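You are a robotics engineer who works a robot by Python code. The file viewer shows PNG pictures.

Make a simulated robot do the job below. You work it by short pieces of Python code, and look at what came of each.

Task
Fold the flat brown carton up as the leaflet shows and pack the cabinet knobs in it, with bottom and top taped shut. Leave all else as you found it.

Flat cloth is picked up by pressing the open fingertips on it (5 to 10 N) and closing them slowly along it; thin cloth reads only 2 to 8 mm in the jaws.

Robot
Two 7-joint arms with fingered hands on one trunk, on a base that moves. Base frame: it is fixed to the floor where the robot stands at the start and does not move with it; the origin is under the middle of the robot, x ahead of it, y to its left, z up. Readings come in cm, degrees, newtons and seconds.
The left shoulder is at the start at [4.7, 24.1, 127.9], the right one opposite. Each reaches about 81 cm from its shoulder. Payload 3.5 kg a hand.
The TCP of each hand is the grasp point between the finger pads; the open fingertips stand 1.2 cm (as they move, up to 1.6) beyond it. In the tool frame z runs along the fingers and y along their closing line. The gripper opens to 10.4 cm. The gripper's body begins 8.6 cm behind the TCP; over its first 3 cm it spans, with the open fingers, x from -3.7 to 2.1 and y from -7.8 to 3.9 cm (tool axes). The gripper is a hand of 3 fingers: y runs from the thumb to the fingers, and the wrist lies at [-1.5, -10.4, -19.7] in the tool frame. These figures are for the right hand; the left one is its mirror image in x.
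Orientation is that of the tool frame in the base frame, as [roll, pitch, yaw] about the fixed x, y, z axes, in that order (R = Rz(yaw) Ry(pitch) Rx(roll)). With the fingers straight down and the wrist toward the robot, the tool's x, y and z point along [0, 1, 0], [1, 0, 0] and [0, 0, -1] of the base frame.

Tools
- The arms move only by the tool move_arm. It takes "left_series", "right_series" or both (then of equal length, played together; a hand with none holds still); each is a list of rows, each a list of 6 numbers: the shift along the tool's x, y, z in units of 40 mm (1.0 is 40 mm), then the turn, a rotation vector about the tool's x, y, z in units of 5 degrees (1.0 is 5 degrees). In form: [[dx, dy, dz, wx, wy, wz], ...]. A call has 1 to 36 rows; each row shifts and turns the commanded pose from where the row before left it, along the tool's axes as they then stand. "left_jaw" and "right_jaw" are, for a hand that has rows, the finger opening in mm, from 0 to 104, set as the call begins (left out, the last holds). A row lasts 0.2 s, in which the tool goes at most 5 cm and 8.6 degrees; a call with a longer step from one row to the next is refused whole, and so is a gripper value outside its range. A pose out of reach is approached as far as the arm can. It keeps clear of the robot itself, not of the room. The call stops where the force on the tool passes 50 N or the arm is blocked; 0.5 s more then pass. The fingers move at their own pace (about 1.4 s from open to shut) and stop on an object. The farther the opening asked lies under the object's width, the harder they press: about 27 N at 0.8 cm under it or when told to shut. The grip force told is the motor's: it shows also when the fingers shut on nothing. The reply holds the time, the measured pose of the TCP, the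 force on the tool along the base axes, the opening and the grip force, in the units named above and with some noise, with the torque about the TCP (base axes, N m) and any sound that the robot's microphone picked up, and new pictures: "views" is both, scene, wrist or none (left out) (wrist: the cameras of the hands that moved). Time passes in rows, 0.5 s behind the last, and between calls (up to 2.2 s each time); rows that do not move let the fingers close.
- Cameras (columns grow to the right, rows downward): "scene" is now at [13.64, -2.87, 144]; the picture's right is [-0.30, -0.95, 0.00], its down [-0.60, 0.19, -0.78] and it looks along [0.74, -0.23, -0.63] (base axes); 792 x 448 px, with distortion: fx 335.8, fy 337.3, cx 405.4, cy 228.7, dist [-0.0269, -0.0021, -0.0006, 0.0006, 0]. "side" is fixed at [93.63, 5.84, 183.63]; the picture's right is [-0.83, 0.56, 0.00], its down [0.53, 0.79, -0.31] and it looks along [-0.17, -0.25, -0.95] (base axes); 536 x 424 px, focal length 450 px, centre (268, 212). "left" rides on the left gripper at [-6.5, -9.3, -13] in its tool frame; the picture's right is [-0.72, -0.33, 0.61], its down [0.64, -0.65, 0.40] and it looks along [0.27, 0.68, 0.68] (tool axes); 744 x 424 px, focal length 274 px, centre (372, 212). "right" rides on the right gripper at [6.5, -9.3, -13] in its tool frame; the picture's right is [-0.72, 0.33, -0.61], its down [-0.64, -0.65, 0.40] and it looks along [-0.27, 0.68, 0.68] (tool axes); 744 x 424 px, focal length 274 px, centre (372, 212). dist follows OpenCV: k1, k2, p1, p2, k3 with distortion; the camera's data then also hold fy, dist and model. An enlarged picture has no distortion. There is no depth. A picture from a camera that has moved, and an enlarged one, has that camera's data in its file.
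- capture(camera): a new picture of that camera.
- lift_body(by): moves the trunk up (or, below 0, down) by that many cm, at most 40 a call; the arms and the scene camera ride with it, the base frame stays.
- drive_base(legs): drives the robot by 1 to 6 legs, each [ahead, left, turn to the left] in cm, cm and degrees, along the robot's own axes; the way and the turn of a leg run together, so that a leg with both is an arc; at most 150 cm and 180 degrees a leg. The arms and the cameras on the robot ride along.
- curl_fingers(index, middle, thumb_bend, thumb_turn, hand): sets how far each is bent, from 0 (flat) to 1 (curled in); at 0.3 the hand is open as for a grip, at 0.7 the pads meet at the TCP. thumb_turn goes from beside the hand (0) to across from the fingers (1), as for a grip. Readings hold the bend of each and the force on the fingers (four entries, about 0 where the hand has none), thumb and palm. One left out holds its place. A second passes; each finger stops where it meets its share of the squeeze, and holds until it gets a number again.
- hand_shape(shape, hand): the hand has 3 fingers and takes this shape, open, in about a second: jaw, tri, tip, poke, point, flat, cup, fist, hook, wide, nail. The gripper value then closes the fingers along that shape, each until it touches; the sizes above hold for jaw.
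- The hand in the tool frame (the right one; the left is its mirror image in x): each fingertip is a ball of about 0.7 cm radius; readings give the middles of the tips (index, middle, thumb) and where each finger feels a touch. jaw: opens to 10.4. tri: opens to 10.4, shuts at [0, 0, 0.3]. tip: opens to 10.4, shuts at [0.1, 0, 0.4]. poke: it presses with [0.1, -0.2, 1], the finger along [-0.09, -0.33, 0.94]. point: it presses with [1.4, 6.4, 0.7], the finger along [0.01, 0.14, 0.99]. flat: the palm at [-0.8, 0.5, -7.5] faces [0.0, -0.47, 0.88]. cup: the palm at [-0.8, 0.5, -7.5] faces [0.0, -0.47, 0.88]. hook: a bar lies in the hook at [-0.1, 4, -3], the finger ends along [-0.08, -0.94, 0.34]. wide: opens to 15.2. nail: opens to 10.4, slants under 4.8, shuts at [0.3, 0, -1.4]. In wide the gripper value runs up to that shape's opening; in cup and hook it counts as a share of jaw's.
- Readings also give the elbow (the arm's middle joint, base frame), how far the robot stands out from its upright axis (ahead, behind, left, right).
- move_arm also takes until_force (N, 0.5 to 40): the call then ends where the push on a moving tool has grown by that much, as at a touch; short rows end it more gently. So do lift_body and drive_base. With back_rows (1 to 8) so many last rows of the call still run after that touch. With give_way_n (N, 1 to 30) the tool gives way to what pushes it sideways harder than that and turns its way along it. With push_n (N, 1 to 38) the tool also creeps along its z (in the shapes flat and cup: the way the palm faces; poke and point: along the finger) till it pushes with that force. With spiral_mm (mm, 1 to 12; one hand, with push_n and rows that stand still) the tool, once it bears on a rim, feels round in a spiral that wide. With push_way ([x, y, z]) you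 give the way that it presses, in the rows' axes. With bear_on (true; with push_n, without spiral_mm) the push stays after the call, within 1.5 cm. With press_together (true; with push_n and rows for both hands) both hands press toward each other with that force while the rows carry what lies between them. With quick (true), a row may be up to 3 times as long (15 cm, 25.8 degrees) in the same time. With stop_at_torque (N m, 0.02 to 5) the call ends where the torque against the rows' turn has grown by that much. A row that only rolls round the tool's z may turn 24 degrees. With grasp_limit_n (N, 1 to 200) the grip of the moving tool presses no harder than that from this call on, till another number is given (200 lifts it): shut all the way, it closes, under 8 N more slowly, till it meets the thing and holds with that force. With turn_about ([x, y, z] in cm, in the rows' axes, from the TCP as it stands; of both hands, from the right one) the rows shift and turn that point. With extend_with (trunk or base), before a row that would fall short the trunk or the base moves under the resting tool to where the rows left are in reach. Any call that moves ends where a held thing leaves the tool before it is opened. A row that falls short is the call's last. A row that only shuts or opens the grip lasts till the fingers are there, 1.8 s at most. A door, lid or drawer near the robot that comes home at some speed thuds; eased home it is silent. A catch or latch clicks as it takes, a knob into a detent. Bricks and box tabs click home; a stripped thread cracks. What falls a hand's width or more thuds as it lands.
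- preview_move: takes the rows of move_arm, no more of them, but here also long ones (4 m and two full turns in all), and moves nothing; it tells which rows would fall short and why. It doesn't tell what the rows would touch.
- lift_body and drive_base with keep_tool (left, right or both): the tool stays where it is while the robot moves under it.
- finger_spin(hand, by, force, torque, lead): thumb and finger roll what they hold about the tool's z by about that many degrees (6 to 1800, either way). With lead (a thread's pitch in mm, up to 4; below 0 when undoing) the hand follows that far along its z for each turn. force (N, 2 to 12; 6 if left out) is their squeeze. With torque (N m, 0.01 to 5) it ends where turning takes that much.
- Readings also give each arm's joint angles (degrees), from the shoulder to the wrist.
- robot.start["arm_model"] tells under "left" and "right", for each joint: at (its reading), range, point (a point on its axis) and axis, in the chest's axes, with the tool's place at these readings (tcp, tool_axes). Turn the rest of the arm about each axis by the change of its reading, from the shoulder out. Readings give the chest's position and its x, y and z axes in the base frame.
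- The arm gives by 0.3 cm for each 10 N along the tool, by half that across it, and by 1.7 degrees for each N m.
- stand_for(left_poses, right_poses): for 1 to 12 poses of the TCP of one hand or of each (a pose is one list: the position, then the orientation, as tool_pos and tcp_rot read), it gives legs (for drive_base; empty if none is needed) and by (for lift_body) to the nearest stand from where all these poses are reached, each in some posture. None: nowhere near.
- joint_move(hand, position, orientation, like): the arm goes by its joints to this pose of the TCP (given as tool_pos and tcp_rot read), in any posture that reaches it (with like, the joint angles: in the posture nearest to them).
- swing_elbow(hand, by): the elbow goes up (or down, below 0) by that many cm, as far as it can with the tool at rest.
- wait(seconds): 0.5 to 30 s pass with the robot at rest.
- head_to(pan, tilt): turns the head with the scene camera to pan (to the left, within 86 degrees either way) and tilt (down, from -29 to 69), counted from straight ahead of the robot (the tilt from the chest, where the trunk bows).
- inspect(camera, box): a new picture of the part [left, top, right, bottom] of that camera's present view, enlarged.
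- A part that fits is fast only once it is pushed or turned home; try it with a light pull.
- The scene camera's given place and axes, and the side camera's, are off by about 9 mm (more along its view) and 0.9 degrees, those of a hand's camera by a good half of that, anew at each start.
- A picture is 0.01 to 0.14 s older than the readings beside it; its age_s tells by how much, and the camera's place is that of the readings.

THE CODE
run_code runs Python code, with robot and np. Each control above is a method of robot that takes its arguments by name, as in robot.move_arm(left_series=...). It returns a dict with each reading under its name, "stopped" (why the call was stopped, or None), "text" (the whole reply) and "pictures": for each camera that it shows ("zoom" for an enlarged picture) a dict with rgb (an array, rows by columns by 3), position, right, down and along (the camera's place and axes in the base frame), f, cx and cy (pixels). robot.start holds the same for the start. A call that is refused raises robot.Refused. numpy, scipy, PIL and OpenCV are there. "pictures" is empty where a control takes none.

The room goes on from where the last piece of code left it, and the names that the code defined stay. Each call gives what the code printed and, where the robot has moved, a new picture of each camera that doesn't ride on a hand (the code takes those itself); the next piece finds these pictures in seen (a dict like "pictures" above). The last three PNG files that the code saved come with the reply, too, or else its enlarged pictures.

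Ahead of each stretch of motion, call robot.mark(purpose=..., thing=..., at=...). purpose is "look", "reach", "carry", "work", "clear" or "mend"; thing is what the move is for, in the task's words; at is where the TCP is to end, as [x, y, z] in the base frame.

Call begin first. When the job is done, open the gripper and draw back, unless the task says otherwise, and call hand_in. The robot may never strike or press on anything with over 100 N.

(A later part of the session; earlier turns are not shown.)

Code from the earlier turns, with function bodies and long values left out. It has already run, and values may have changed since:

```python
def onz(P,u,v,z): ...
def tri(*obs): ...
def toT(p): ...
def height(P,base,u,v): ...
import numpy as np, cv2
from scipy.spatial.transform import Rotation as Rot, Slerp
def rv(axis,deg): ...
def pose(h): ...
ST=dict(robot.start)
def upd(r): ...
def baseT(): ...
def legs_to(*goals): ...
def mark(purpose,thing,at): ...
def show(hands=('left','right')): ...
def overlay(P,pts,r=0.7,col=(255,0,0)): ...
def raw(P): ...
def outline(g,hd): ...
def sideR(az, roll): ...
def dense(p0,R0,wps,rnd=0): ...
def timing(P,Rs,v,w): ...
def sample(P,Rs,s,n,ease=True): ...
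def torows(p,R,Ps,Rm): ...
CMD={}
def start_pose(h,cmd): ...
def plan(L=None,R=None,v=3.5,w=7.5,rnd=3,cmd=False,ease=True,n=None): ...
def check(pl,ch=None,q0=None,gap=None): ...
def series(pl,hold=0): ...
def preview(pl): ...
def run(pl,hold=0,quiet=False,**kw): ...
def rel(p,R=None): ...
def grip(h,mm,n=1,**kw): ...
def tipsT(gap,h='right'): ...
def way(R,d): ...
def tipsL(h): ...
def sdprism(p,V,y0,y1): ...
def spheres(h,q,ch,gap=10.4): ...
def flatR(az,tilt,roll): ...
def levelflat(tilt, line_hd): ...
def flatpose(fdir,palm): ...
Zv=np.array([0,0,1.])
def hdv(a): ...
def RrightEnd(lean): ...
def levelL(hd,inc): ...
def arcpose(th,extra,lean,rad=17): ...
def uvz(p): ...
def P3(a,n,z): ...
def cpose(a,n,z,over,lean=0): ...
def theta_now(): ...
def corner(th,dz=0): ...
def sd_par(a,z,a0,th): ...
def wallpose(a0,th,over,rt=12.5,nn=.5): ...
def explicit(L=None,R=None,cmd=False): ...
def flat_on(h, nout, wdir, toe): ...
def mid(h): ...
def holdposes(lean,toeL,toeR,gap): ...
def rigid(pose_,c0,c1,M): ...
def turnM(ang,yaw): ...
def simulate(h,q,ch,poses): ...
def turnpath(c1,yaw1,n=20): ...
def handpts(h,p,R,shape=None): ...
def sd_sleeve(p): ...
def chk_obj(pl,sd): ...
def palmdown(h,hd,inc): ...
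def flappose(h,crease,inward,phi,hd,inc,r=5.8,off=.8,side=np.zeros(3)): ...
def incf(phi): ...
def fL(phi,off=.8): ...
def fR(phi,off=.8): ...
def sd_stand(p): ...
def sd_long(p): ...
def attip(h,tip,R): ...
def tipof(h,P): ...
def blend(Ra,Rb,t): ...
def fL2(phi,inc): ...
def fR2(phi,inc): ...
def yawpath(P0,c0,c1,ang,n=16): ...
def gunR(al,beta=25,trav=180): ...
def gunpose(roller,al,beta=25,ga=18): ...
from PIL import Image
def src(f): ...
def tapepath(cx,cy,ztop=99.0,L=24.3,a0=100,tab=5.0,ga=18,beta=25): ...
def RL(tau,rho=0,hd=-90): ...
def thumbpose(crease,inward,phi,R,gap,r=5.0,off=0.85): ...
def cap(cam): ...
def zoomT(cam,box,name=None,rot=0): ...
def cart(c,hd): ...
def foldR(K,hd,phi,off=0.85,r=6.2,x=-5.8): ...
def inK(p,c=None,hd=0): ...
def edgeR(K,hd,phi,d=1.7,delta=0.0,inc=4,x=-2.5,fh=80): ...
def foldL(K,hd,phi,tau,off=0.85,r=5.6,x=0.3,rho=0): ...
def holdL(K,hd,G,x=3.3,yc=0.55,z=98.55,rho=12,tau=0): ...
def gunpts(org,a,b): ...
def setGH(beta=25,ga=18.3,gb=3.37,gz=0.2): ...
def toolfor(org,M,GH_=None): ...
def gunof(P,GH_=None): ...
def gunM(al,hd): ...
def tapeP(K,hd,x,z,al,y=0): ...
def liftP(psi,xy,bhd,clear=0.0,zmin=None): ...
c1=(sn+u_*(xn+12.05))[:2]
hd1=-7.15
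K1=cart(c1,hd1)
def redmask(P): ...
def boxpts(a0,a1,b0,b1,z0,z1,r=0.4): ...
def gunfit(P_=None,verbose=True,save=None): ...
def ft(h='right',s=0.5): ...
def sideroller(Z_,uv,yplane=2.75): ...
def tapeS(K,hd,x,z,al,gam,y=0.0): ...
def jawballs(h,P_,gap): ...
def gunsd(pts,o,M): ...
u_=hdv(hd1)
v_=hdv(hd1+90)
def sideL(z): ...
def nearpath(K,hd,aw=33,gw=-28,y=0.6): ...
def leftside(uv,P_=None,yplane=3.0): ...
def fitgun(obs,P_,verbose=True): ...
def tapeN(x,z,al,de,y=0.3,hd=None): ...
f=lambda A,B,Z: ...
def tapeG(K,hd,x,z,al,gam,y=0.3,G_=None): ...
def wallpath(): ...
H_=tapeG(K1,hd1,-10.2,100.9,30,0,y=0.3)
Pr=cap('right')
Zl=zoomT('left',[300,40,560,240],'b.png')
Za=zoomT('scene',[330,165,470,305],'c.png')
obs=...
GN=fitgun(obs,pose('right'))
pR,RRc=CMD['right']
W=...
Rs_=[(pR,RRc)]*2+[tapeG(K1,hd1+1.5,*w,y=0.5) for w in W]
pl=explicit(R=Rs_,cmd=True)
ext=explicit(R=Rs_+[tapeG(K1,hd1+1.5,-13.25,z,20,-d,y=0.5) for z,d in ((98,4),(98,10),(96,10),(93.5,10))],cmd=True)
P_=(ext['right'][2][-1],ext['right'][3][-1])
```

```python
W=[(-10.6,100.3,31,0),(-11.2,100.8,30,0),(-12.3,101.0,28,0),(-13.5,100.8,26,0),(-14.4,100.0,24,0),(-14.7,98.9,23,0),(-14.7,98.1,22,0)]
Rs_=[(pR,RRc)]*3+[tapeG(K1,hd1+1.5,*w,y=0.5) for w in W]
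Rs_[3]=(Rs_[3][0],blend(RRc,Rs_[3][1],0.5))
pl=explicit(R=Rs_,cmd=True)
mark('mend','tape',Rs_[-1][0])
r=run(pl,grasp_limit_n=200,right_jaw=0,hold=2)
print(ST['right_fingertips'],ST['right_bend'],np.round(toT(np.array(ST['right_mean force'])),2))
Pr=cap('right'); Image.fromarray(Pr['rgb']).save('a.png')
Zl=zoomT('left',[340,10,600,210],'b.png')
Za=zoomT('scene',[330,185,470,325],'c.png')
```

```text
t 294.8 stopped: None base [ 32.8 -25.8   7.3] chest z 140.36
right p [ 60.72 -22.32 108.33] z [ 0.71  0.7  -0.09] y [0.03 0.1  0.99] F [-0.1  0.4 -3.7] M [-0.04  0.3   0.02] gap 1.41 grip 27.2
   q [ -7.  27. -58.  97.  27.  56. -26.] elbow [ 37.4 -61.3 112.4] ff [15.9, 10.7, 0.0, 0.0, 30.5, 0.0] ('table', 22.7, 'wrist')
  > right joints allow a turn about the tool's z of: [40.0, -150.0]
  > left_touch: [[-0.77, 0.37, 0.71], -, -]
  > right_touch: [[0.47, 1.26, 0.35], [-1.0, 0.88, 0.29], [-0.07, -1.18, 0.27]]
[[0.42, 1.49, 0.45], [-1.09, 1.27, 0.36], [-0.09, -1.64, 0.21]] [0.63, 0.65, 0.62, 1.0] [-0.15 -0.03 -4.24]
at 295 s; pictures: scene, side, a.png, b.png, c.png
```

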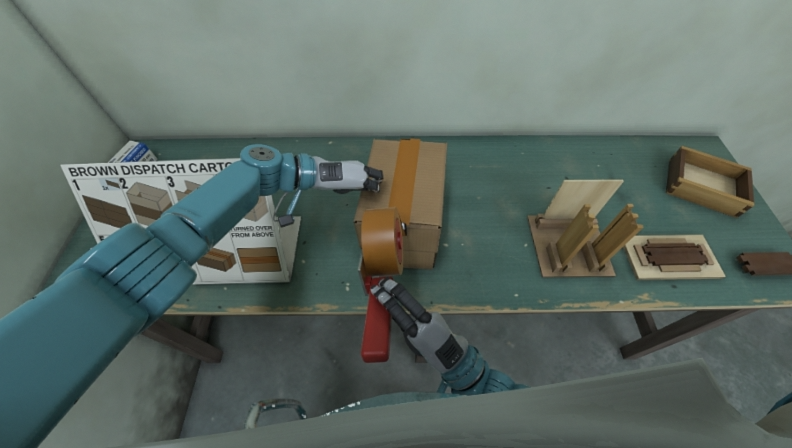

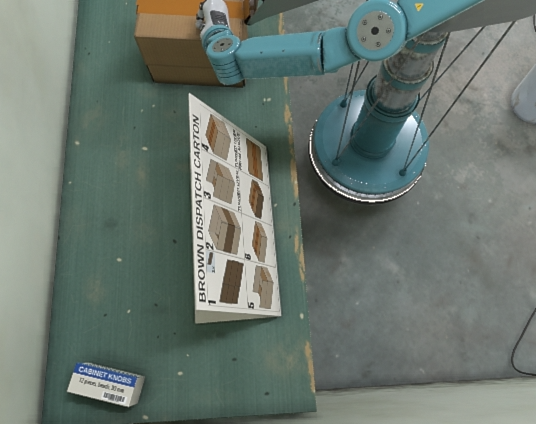

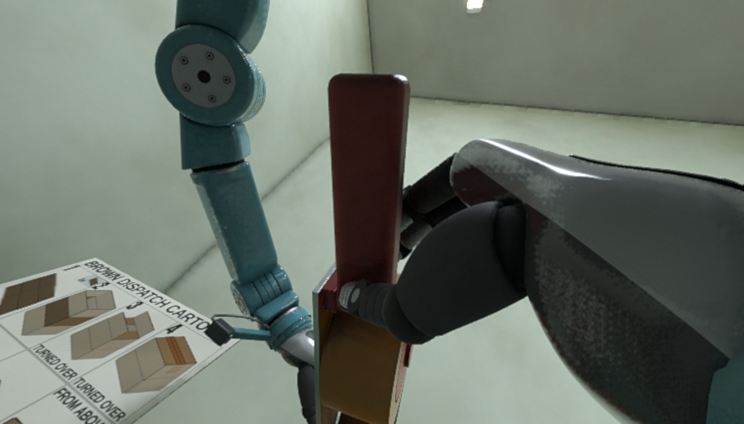

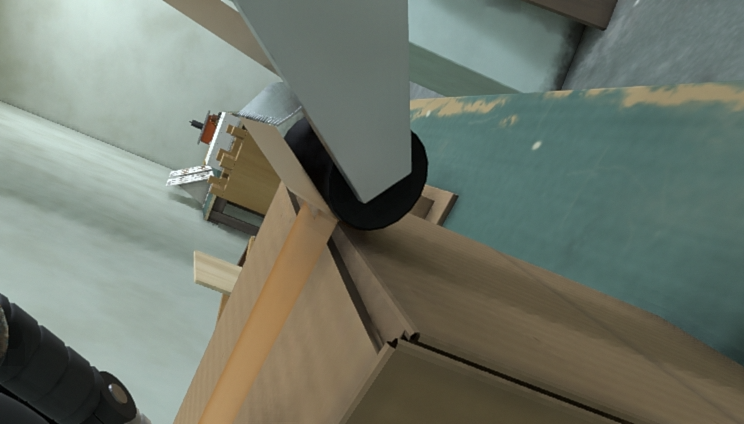

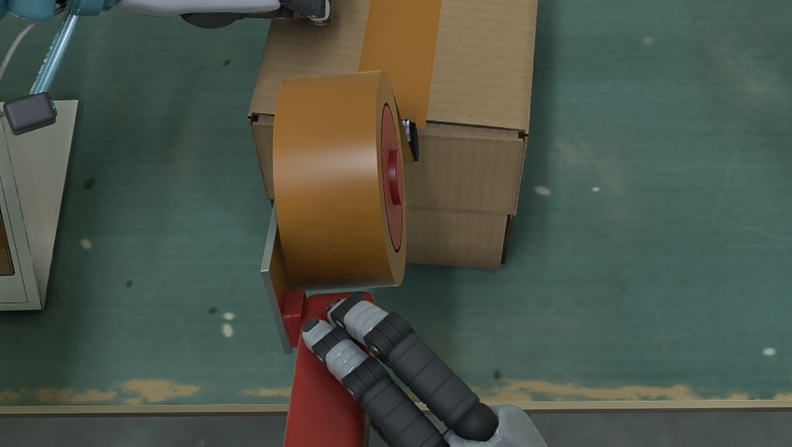

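```python
Zs=zoomT('side',[210,0,310,60],'b.png')
obs=[(Zl,(378,172),(0,0,2.8),0.2),(Pr,(331,82),(28.85,2.5,1.7),0.25),(Pr,(403,82),(28.85,2.5,-1.1),0.25),(Pr,(315,292),(17.5,1.9,3.0),0.25),
     (Za,(415,141),(0,0,-2.8),0.3),(Za,(396,178),(10.2,5.95,-3.3),0.3),(Za,(287,352),(17.5,1.9,3.0),0.3)]
GN=fitgun(obs,pose('right'))
o,M=gunof(pose('right'),GN)
f=lambda A,B,Z: o+M@np.array([A,B,Z])
pts=np.array([f(0,0,-2.8),f(0,0,2.8),f(17.5,1.9,3.0),f(1.11,2.6,2.5)]+[K1(-12.1,y,98.5) for y in (-2.1,0.3,2.7)])
overlay(Zs,pts,r=0.15,col=(0,255,255)).save('b.png'); overlay(Zl,pts,r=0.1,col=(0,255,255)).save('a.png')
```

```text
fit [-0.43 -0.11  0.4  11.97 21.77 12.04] res [ 0.3 -0.6  0.3 -0.6 -0.4 -0.  -0.5  0.1 -0.3 -0.6  1.6 -1.  -0.1  0.1]
roller [-14.0, 1.4, 99.2] alpha 18.7 zg in K [-0.16  0.98 -0.14]
at 295 s; pictures: b.png, a.png
```

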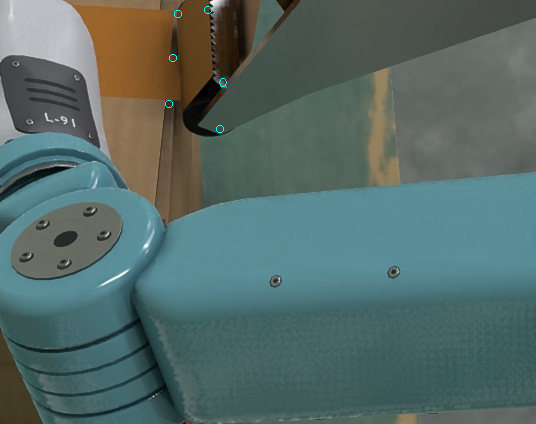

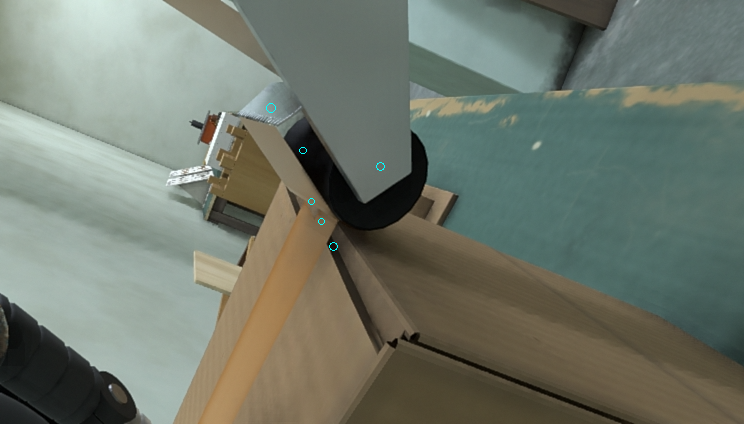

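```python
pR,RRc=CMD['right']; offR=pR-pose('right')[0]; print(np.round(offR,2))
def tG(x,z,al,de,y=0.3): 
    p,R=tapeG(K1,hd1+2,x,z,al,-de,y=y); return (p+offR,R)
T0=tG(-13.9,98.2,12,0)
Rs_=[(pR+(T0[0]-pR)*s,blend(RRc,T0[1],s)) for s in (0.2,0.5,0.8,1.0)]+[tG(x,98.1,12,d) for x,d in ((-13.5,0),(-13.2,0.5),(-13.0,2),(-12.8,4),(-12.65,6))]
pl=explicit(R=Rs_,cmd=True); check(pl,gap=2)
ext=explicit(R=Rs_+[tG(-12.6,z,12,8) for z in (98,96,93.5)],cmd=True); preview(ext); check(ext,gap=2)
for P_ in (Rs_[3],(ext['right'][2][-1],ext['right'][3][-1])): print(np.round(P_[0],1),'cam',np.round(P_[0]+P_[1]@np.array([6.5,-9.3,-13]),1),'wrist',np.round(P_[0]+P_[1]@np.array([-1.5,-10.4,-19.7]),1))
```

```text
[ 0.16 -0.06  0.1 ]
right 9 rows; ik err 0.01 worst ('table', 18.1, 'wrist', 8) q [ -4.  17. -58.  75.  21.  77. -27.] elbow [ 38.3 -56.1 110.8]
every row is in reach
right fingertips at the last pose, as now bent (base frame): [[41.5, -49.9, 102.2], [41.7, -51.4, 102.2], [41.7, -50.8, 99.2]]
right 12 rows; ik err 0.01 worst ('table', 15.7, 'wrist', 11) q [ -0.  11. -59.  57.  19.  87. -25.] elbow [ 39.7 -52.7 110.2]
[ 60.  -22.6 105.5] cam [ 46.6 -25.   94.9] wrist [ 46.3 -35.4  93.4]
[ 61.3 -22.7 100.8] cam [ 48.8 -26.2  89.4] wrist [ 48.4 -36.7  89. ]
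at 295 s; pictures: scene, side
```

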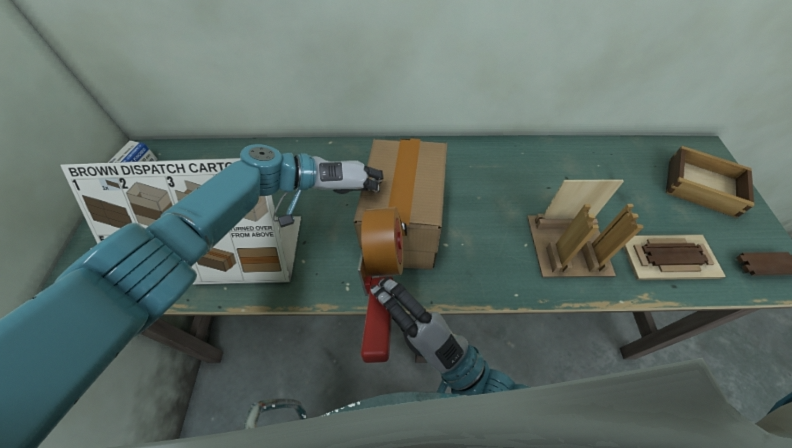

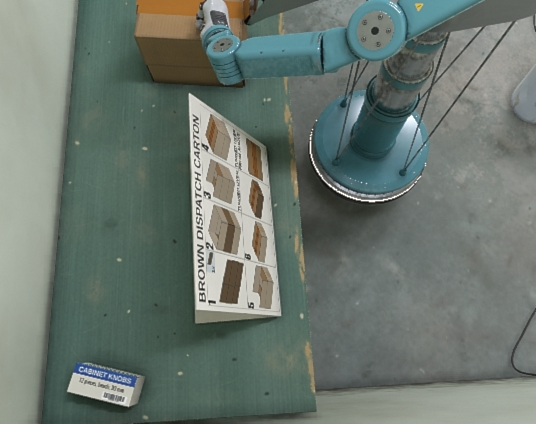

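```python
mark('work','tape',Rs_[-1][0])
r=run(pl,hold=2); show(['left'])
print(ST['right_fingertips'],ST['right_bend'],np.round(toT(np.array(ST['right_mean force'])),2))
Pr=cap('right'); Image.fromarray(Pr['rgb']).save('a.png')
Zl=zoomT('left',[360,10,620,210],'b.png')
Za=zoomT('scene',[330,185,470,325],'c.png')
```

```text
t 297.3 stopped: None base [ 32.8 -25.8   7.3] chest z 140.3
right p [ 61.13 -22.69 105.41] z [0.79 0.61 0.09] y [-0.14  0.05  0.99] F [ 0.7  0.3 -3.7] M [0.01 0.33 0.01] gap 1.4 grip 26.9
   q [ -3.  18. -59.  75.  22.  76. -28.] elbow [ 38.7 -56.6 110.8] ff [15.7, 9.4, 0.1, 0.1, 29.1, 0.0] ('table', 18.2, 'wrist')
  > right joints allow a turn about the tool's z of: [60.0, -150.0]
  > left_touch: [[-0.82, 0.36, 0.68], -, -]
  > right_touch: [[0.82, 1.05, 0.26], [-1.05, 1.04, 0.35], [-0.35, -1.24, 0.39]]
t 297.3 stopped: None base [ 32.8 -25.8   7.3] chest z 140.3
left p [ 88.12 -19.13 100.04] z [ 0.43 -0.43 -0.79] y [-0.11 -0.9   0.43] F [-1.1  0.4 10.2] M [-0.12  0.08  0.  ] gap 0.01 grip 15.1
   q [  53.    8.  -58.   33.  125.  -55. -127.] elbow [ 56.8   2.8 122.8] ff [18.1, 0.0, 0.1, 0.1, 0.1, 0.0] ('leaf', 3.8, 'wrist')
  > right joints allow a turn about the tool's z of: [60.0, -150.0]
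  > left_touch: [[-0.82, 0.36, 0.68], -, -]
  > right_touch: [[0.82, 1.05, 0.26], [-1.05, 1.04, 0.35], [-0.35, -1.24, 0.39]]
[[0.78, 1.39, 0.47], [-1.2, 1.48, 0.43], [-0.23, -1.7, 0.19]] [0.64, 0.64, 0.62, 1.0] [-0.03  0.24 -3.86]
at 297 s; pictures: scene, side, a.png, b.png, c.png
```

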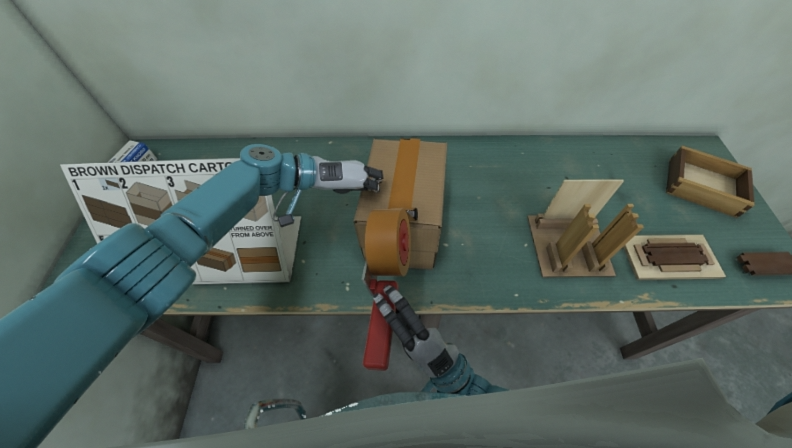

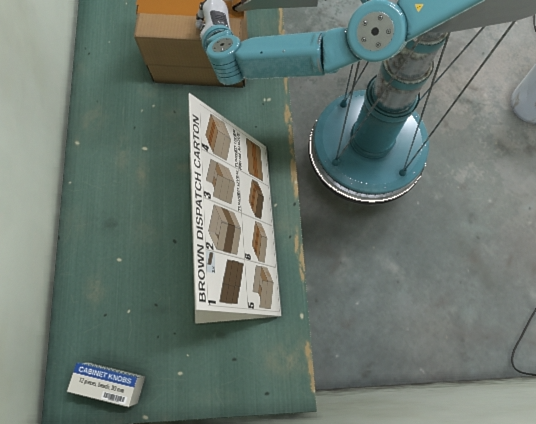

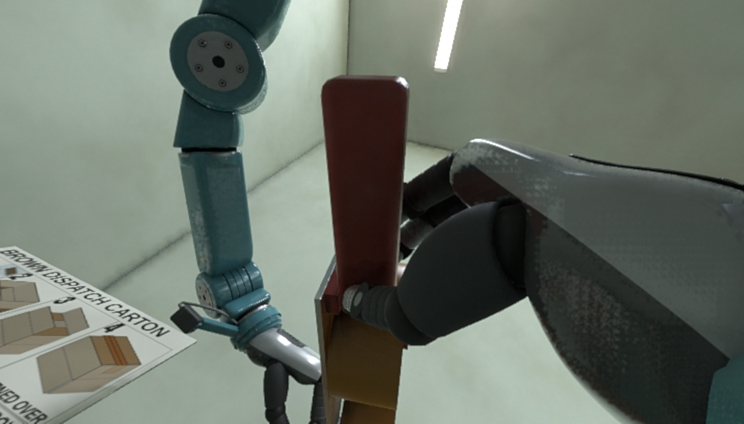

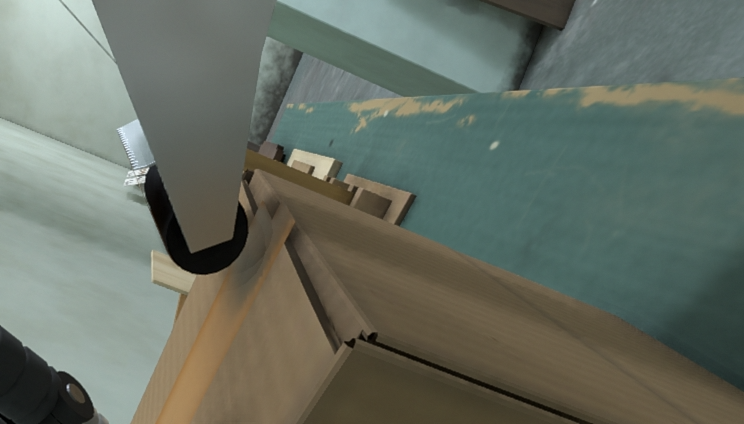

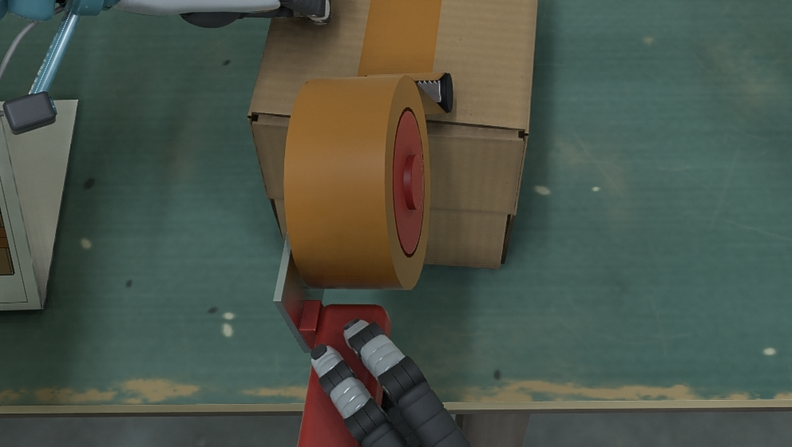

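```python
obs=[(Zl,(206,231),(0,0,2.8),0.2),(Pr,(323,86),(28.85,2.5,1.7),0.25),(Pr,(403,86),(28.85,2.5,-1.1),0.25),(Pr,(316,296),(17.5,1.9,3.0),0.25),
     (Za,(449,92),(0,0,-2.8),0.3),(Za,(415,182),(10.2,5.95,-3.3),0.3),(Za,(308,350),(17.5,1.9,3.0),0.3)]
GN=fitgun(obs,pose('right'))
print(np.round(GN[1],2),np.round(GN[0],2))
Zh=zoomT('right',[290,190,450,350],'a.png')
Zb=zoomT('scene',[345,260,445,380],'b.png')
```

```text
fit [-0.34 -0.16  0.49 15.3  22.96  2.08] res [ 0.1 -0.6  0.4 -0.6 -0.2 -0.1 -0.1  0.4 -0.1 -0.4  1.  -0.6 -0.7  0.2]
roller [-11.6, -0.4, 101.4] alpha 2.2 zg in K [-0.04  0.97 -0.22]
[[ 0.67  0.02  0.74]
 [ 0.18  0.96 -0.19]
 [-0.72  0.26  0.64]] [-12.8   -6.75  12.64]
at 297 s; pictures: a.png, b.png
```

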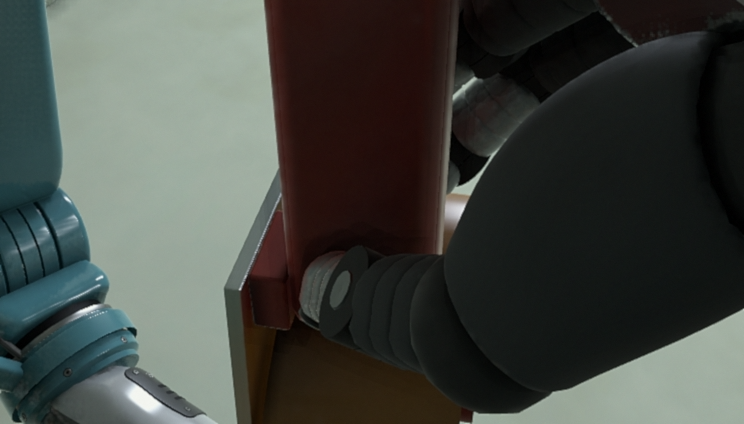

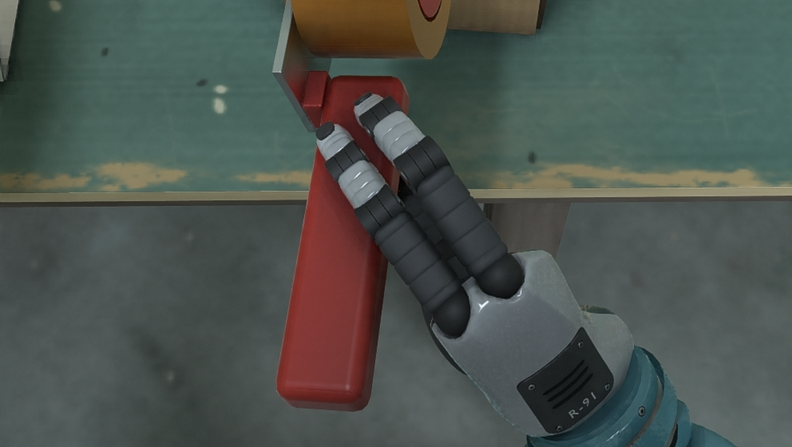

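```python
pR,RRc=CMD['right']; offR=pR-pose('right')[0]; print(np.round(offR,2))
T0=tG(-14.5,97.4,3,0,y=0.3)
o,M=gunof((pR-offR,RRc),GN)
Rs_=[]
for s,(x,z) in zip((0.1,0.3,0.5,0.7,0.85,1,1),((-12.2,101.4),(-13.3,101.3),(-14.2,100.8),(-14.5,99.8),(-14.5,98.7),(-14.5,97.8),(-14.5,97.4))):
    R_=blend(RRc,T0[1],s*0.8); Rs_.append((K1(x,-0.4+0.7*s,z)-R_@GN[0]+offR,R_))
pl=explicit(R=Rs_,cmd=True); check(pl,gap=2)
ext=explicit(R=Rs_+[(Rs_[-1][0]+u_*1.8-Zv*d,Rs_[-1][1]) for d in (0,2,4.5)],cmd=True); preview(ext); check(ext,gap=2)
for P_ in (Rs_[-1],(ext['right'][2][-1],ext['right'][3][-1])): print(np.round(P_[0],1),'cam',np.round(P_[0]+P_[1]@np.array([6.5,-9.3,-13]),1),'wrist',np.round(P_[0]+P_[1]@np.array([-1.5,-10.4,-19.7]),1))
```

```text
[ 0.09 -0.03 -0.04]
right 7 rows; ik err 0.01 worst ('table', 18.1, 'wrist', 6) q [ -0.   4. -61.  47.  22. 100. -20.] elbow [ 38.9 -49.  110. ]
right hand would fall short: row 10 (row 10: the arm would meet the robot's body; short by 2.5 cm and 0.0 degrees; the last pose is in reach with the trunk moved by -10.0 cm; with extend_with the robot looks for a place from which the rows are in reach)
right fingertips at the last pose, as now bent (base frame): [[40.5, -49.0, 98.6], [40.8, -51.0, 98.6], [41.1, -49.9, 95.5]]
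right 10 rows; ik err 1.16 worst ('table', 15.8, 'wrist', 8) q [  6. -10. -34.  12.   0. 114.  -7.] elbow [ 42.6 -41.8 111.2]
[ 58.4 -22.3 101.7] cam [ 45.7 -23.5  90.1] wrist [ 45.3 -33.6  87.5]
[ 60.2 -22.5  97.2] cam [ 47.4 -23.7  85.6] wrist [ 47.1 -33.8  83. ]
at 297 s; pictures: scene, side
```

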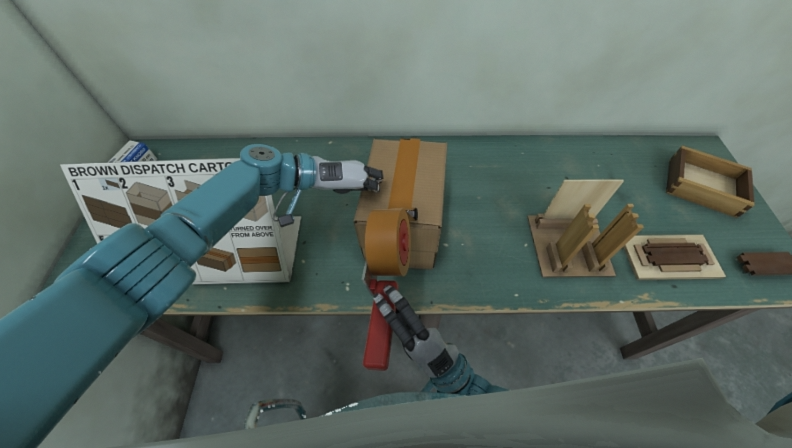

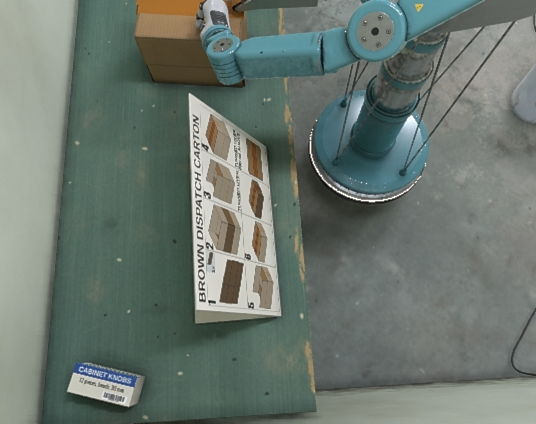

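```python
mark('mend','tape',pose('right')[0]-u_*3)
upd(robot.lift_body(by=-8,keep_tool='both'))
bx,by,bh=baseT()
lg=legs_to((bx-3*u_[0],by-3*u_[1]+0.5,bh)); print(lg)
upd(robot.drive_base(legs=lg,keep_tool='left')); show()
print(ST['right_fingertips'])
o,M=gunof(pose('right'),GN); print(inK(o,c1,hd1))
Pr=cap('right'); Image.fromarray(Pr['rgb']).save('a.png')
Zl=zoomT('left',[340,0,600,200],'b.png')
Za=zoomT('scene',[330,165,470,305],'c.png')
```

```text
[[-2.8, 1.2, 0.0]]
t 300.4 stopped: None base [ 29.6 -25.    7.2] chest z 132.5
left p [ 88.15 -19.12 100.05] z [ 0.43 -0.43 -0.79] y [-0.11 -0.9   0.43] F [-2.3  0.4  7.9] M [-0.13  0.08 -0.05] gap 0.01 grip 14.8
   q [  60.   12.  -61.   46.  121.  -51. -111.] elbow [ 55.9   7.  117.4] ff [16.9, 0.1, 0.0, 0.1, 0.0, 0.0] ('leaf', 3.7, 'wrist')
right p [ 58.27 -21.76 105.37] z [0.79 0.61 0.09] y [-0.15  0.05  0.99] F [-0.1  0.5 -3.6] M [ 0.04  0.31 -0.02] gap 1.33 grip 27.0
   q [ -7.  24. -57.  99.  23.  62. -34.] elbow [ 34.9 -59.2 104. ] ff [17.1, 7.4, 0.1, 0.1, 28.5, 0.0] ('table', 20.5, 'wrist')
  > left_touch: [[-0.82, 0.47, 0.69], -, -]
  > right_touch: [[0.87, 1.0, 0.33], [-1.08, 0.71, 0.24], [-0.03, -1.44, 0.45]]
[[0.81, 1.28, 0.48], [-1.21, 1.26, 0.3], [0.07, -1.85, 0.29]]
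[-14.5, 0.1, 101.4]
at 300 s; pictures: scene, side, a.png, b.png, c.png
```

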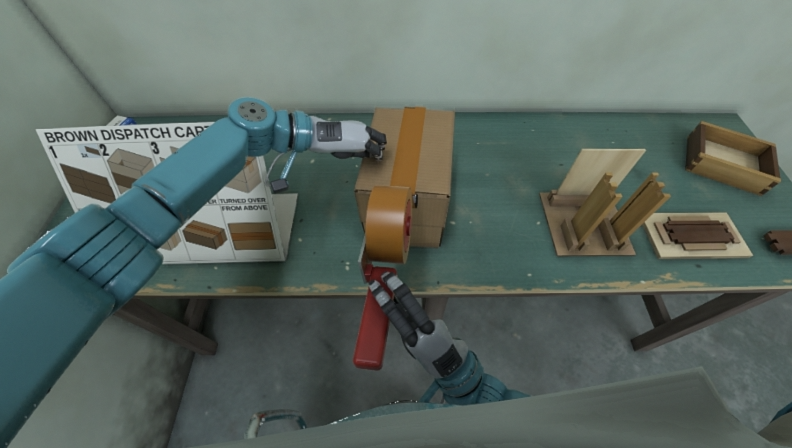

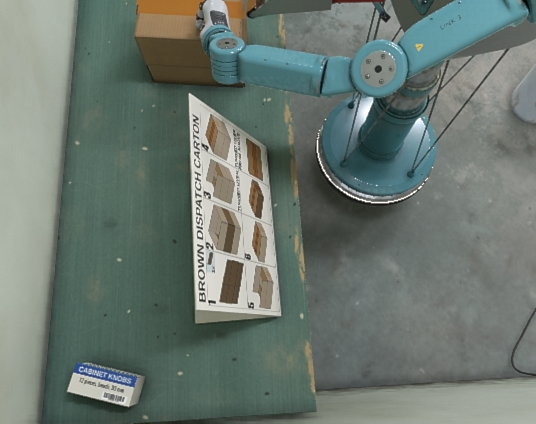

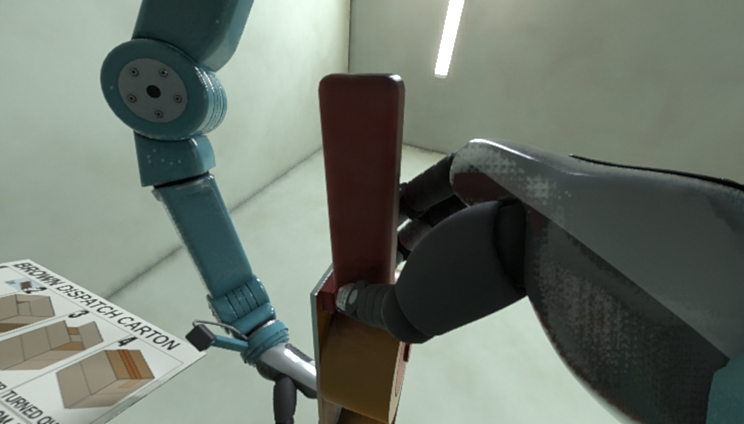

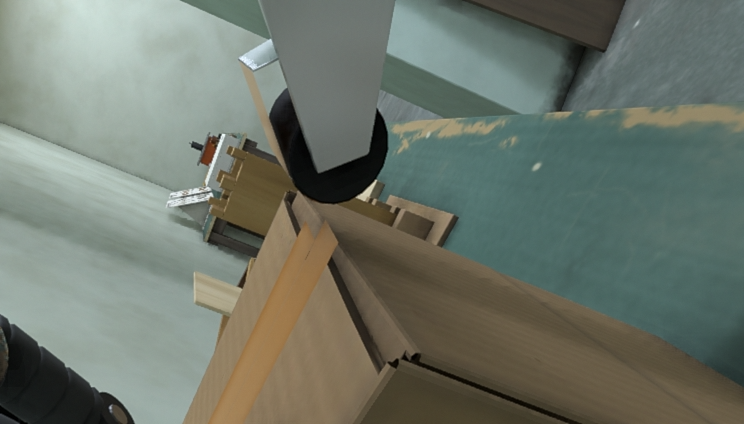

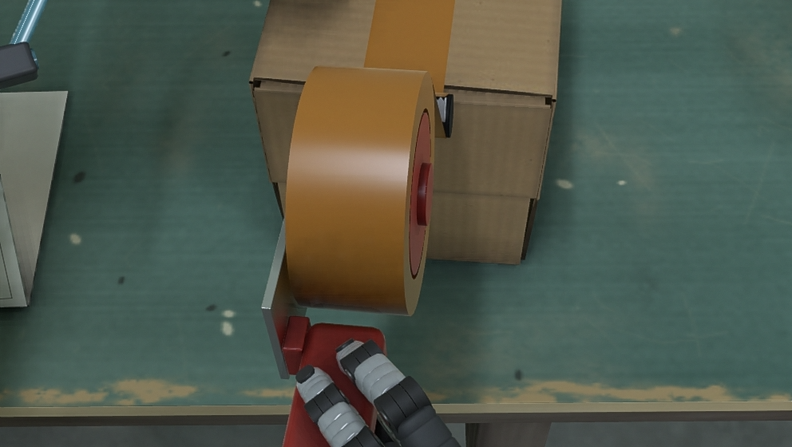

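```python
obs=[(Zl,(335,150),(0,0,2.8),0.2),(Pr,(320,84),(28.85,2.5,1.7),0.25),(Pr,(399,84),(28.85,2.5,-1.1),0.25),(Pr,(312,293),(17.5,1.9,3.0),0.25),
     (Za,(450,115),(0,0,-2.8),0.3),(Za,(427,195),(10.2,5.95,-3.3),0.3),(Za,(284,377),(17.5,1.9,3.0),0.3)]
GN=fitgun(obs,pose('right'))
pR,RRc=pose('right'); CMD['right']=(pR,RRc)
o,M=gunof((pR,RRc),GN); k=inK(o,c1,hd1)
sh=lambda x,y,z: (pR+K1(x,y,z)-o,RRc)
Rs_=[sh(k[0]+(-14.2-k[0])*s,k[1]+(0.3-k[1])*s,k[2]+(97.5-k[2])*s) for s in (0.2,0.5,0.8,1)]+[sh(x,0.3,97.5) for x in (-13.8,-13.4,-13.1,-12.8,-12.55,-12.3)]
pl=explicit(R=Rs_); check(pl,gap=2)
ext=explicit(R=Rs_+[sh(-12.3,0.3,z) for z in (96,93)]); preview(ext)
```

```text
fit [-0.33 -0.22  0.49 10.3  21.79  9.82] res [ 0.4 -1.3  0.6 -0.5 -0.7  0.1 -0.3  0.4 -0.1 -0.7  1.5 -1.  -0.3 -0.4]
roller [-14.8, 0.4, 100.2] alpha 5.3 zg in K [-0.02  1.   -0.08]
right 10 rows; ik err 0.01 worst ('table', 17.2, 'wrist', 9) q [ -3.  23. -57.  91.  24.  66. -30.] elbow [ 36.3 -58.  103.7]
every row is in reach
right fingertips at the last pose, as now bent (base frame): [[41.3, -48.9, 99.4], [41.5, -50.9, 99.4], [41.6, -49.9, 96.3]]
at 300 s; pictures: scene, side
```

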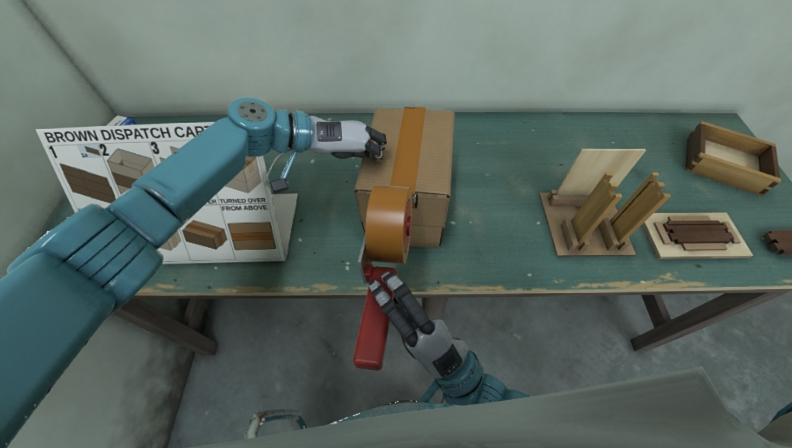

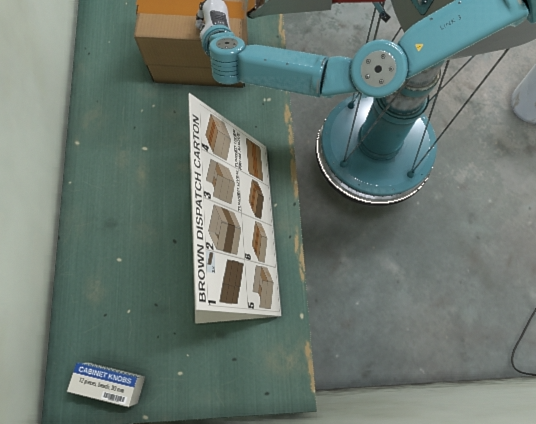

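```python
pL,RLc=pose('left')
pl=explicit(R=Rs_,L=[(pL-Zv*0.15,RLc)]*len(Rs_))
mark('work','tape',Rs_[-1][0])
r=run(pl,hold=1)
print(ST['right_fingertips'],ST['right_bend'])
Pr=cap('right'); Image.fromarray(Pr['rgb']).save('a.png')
Zl=zoomT('left',[380,30,640,230],'b.png')
Za=zoomT('scene',[330,165,470,305],'c.png')
```

```text
t 302.8 stopped: None base [ 29.6 -25.    7.2] chest z 132.5
left p [ 88.28 -19.14 100.03] z [ 0.44 -0.43 -0.79] y [-0.11 -0.9   0.43] F [ 1.9 -0.3  3.4] M [-0.06  0.01  0.  ] gap 0.01 grip 15.6
   q [  60.   12.  -60.   46.  121.  -52. -111.] elbow [ 56.2   6.4 117.6] ff [0.0, 0.1, 0.0, 0.0, 0.0, 0.0] ('leaf', 3.6, 'wrist')
right p [ 60.7  -22.13 102.61] z [0.79 0.61 0.08] y [-0.14  0.04  0.99] F [-1.8 -0.6 -4.5] M [0.07 0.41 0.  ] gap 1.47 grip 26.7
   q [ -4.  23. -56.  91.  24.  66. -30.] elbow [ 36.1 -58.1 103.9] ff [19.8, 8.6, 0.0, 0.0, 32.7, 0.0] ('table', 17.2, 'wrist')
  > left joints allow a turn about the tool's z of: [20.0, -80.0]
  > right joints allow a turn about the tool's z of: [60.0, -140.0]
  > right_touch: [[0.37, 1.32, 0.34], [-0.94, 0.75, 0.26], [0.14, -1.32, 0.26]]
[[0.19, 1.59, 0.4], [-1.24, 1.1, 0.38], [0.29, -1.74, 0.26]] [0.62, 0.67, 0.62, 1.0]
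at 303 s; pictures: scene, side, a.png, b.png, c.png
```

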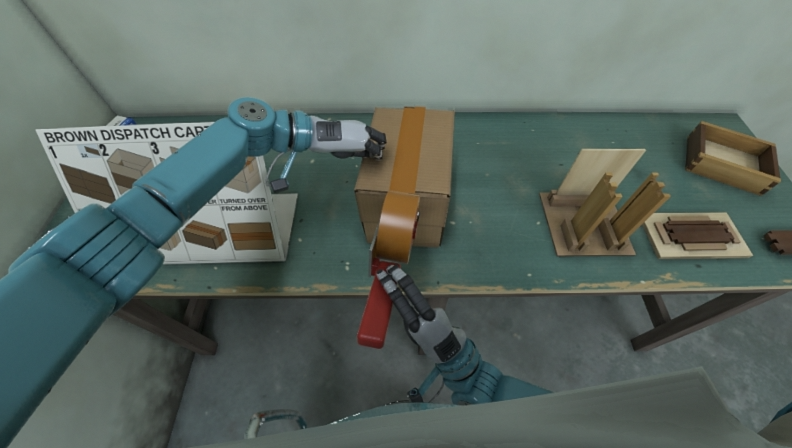

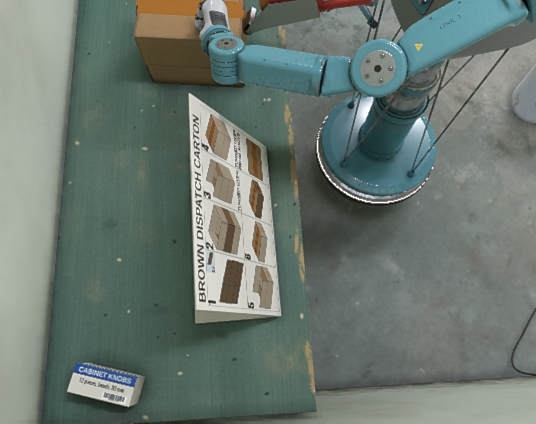

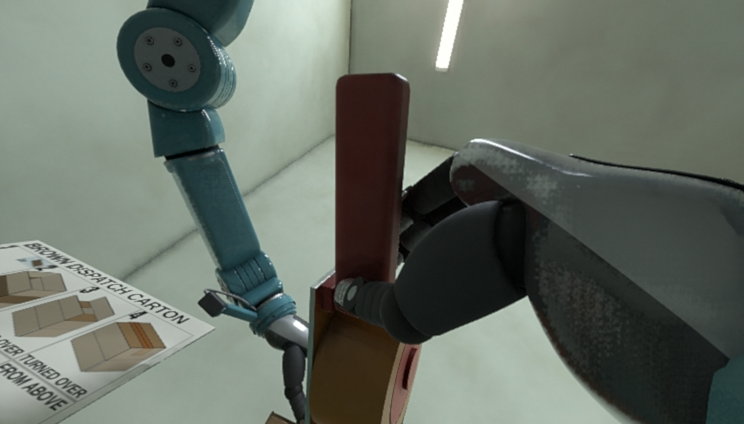

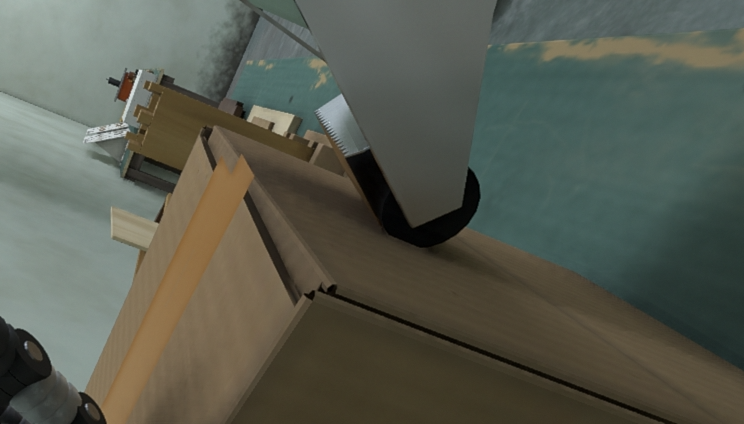

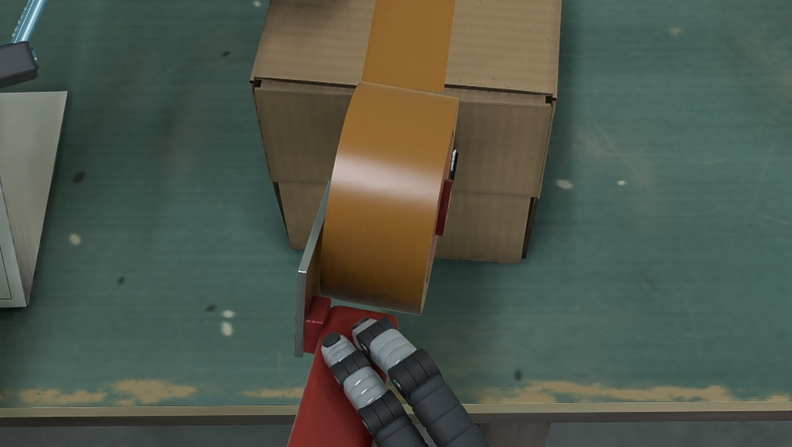

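```python
Pl=cap('left')
print('roller',leftside((380+433*260/744*744/744,0),Pl) if False else tri((Zl,432,198),(Za,338,178))[0] if False else '')
def zside(Z_,uv,yplane):
    a=onz(Z_,*uv,95.0); b=onz(Z_,*uv,100.0); ya=(a[:2]-c1)@v_[:2]; yb=(b[:2]-c1)@v_[:2]
    t=(yplane-ya)/(yb-ya); return inK(a+(b-a)*t,c1,hd1)
print(zside(Zl,(432,198),3.1),zside(Zl,(250,176),2.7),zside(Zl,(325,291),8.7))
pR,RRc=CMD['right']; pL,RLc=CMD['left']
Rs_=[(pR+Zv*dz,rv(v_,-de)@RRc) for dz,de in ((0.2,1.5),(0.6,3.5),(1.0,5.5),(1.4,7),(1.7,8))]
pl=explicit(R=Rs_,L=[(pL-Zv*0.35,RLc)]*len(Rs_),cmd=True)
r=run(pl,hold=2)
print(ST['right_fingertips'],ST['right_bend'],np.round(toT(np.array(ST['right_mean force'])),2))
Pr=cap('right'); Image.fromarray(Pr['rgb']).save('a.png')
Zl=zoomT('left',[380,30,640,230],'b.png')
Za=zoomT('scene',[330,165,470,305],'c.png')
```

```text
roller 
[-13.8, 3.1, 94.4] [-12.6, 2.7, 98.8] [-12.4, 8.7, 98.2]
t 304.6 stopped: None base [ 29.6 -25.    7.2] chest z 132.5
left p [ 88.32 -19.16 100.01] z [ 0.43 -0.44 -0.79] y [-0.11 -0.89  0.43] F [0.7 0.8 8.7] M [-0.1   0.06  0.02] gap 0.01 grip 14.7
   q [  60.   12.  -60.   46.  122.  -52. -112.] elbow [ 55.9   6.2 117.3] ff [0.1, 0.1, 0.0, 0.0, 0.1, 0.0] ('leaf', 3.5, 'wrist')
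right p [ 60.86 -22.28 104.27] z [0.77 0.61 0.19] y [-0.28  0.06  0.96] F [-0.4 -0.3 -3.2] M [-0.05  0.27 -0.02] gap 1.39 grip 26.9
   q [ -1.  23. -56.  90.  19.  69. -31.] elbow [ 37.6 -58.1 103.8] ff [14.8, 9.1, 0.0, 0.1, 28.0, 0.1] ('table', 15.6, 'wrist')
  > left joints allow a turn about the tool's z of: [20.0, -80.0]
  > right joints allow a turn about the tool's z of: [70.0, -140.0]
  > heard: rip, snap
  > right_touch: [[0.65, 0.82, 0.19], [-1.08, 1.04, 0.26], [-0.69, -1.37, 0.34]]
[[0.67, 1.18, 0.3], [-1.01, 1.38, 0.4], [-0.56, -1.82, 0.2]] [0.68, 0.65, 0.62, 1.0] [ 0.01  0.06 -3.84]
at 305 s; pictures: scene, side, a.png, b.png, c.png
```

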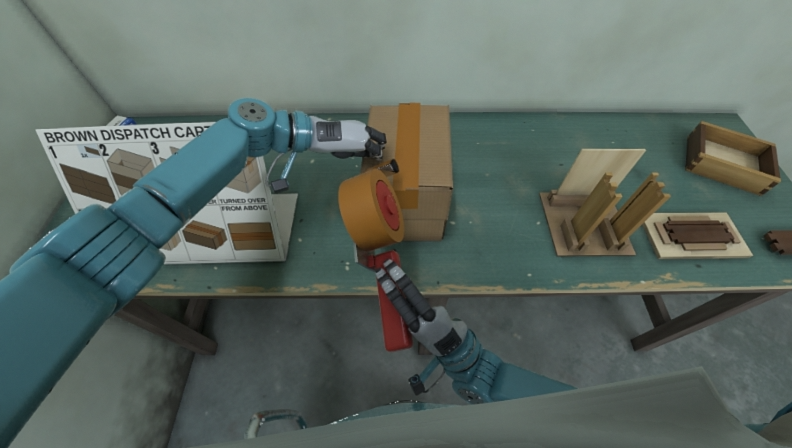

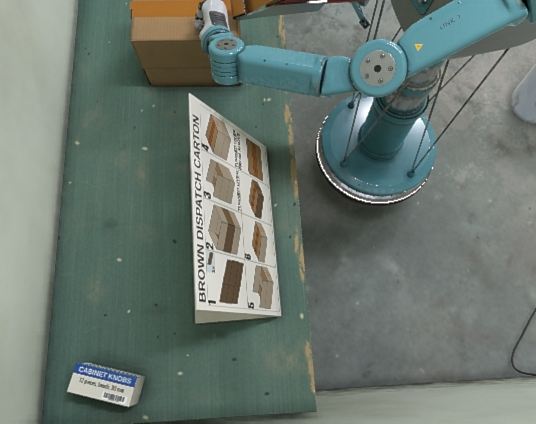

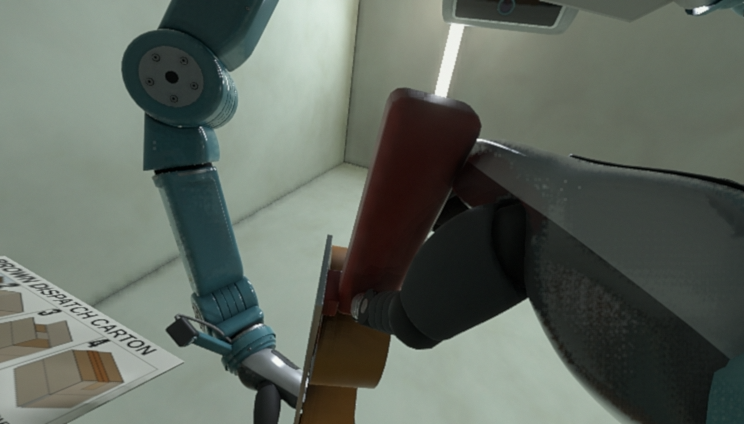

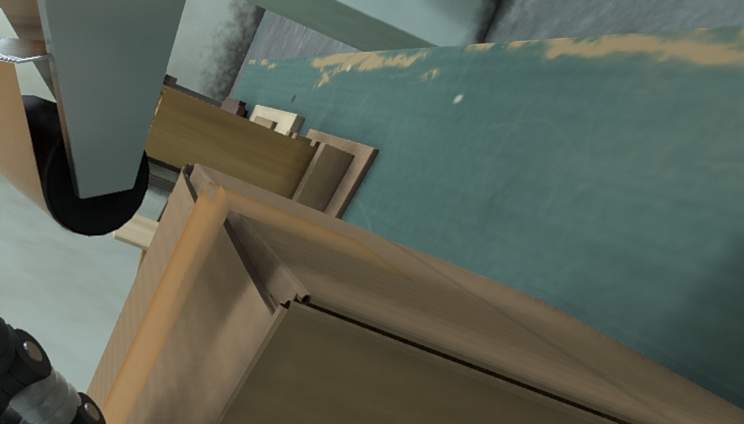

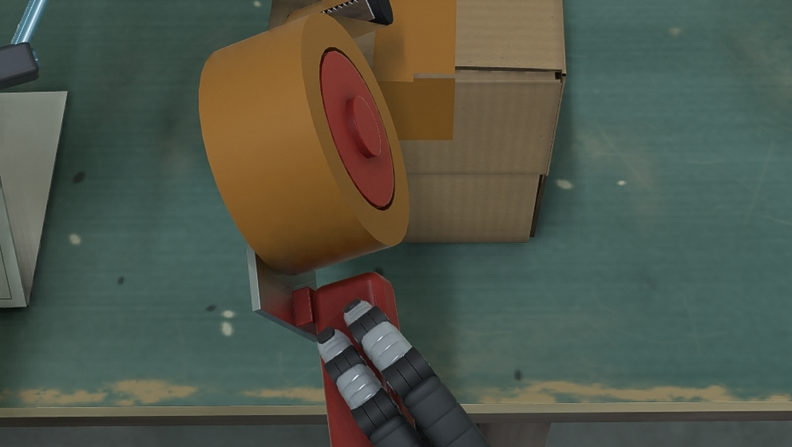

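```python
Zb=zoomT('scene',[320,140,480,370],'a.png')
Pl=cap('left'); Image.fromarray(Pl['rgb']).save('b.png')
for n,uv,z in (('nr',(565,73),98.6),('seam',(414,70),98.87),('wb',(549,174),88.6)): print(n,np.round(onz(Za,*uv,z),2))
t0=onz(Za,565,73,98.6); print('tab bottom z',height(Za,onz(Za,454,80,98.4),452,139))
```

```text
nr [ 80.52 -33.7   98.6 ]
seam [ 80.6  -25.04  98.87]
wb [ 80.36 -33.83  88.6 ]
tab bottom z [ 80.23 -27.39  92.7 ]
at 305 s; pictures: a.png, b.png
```

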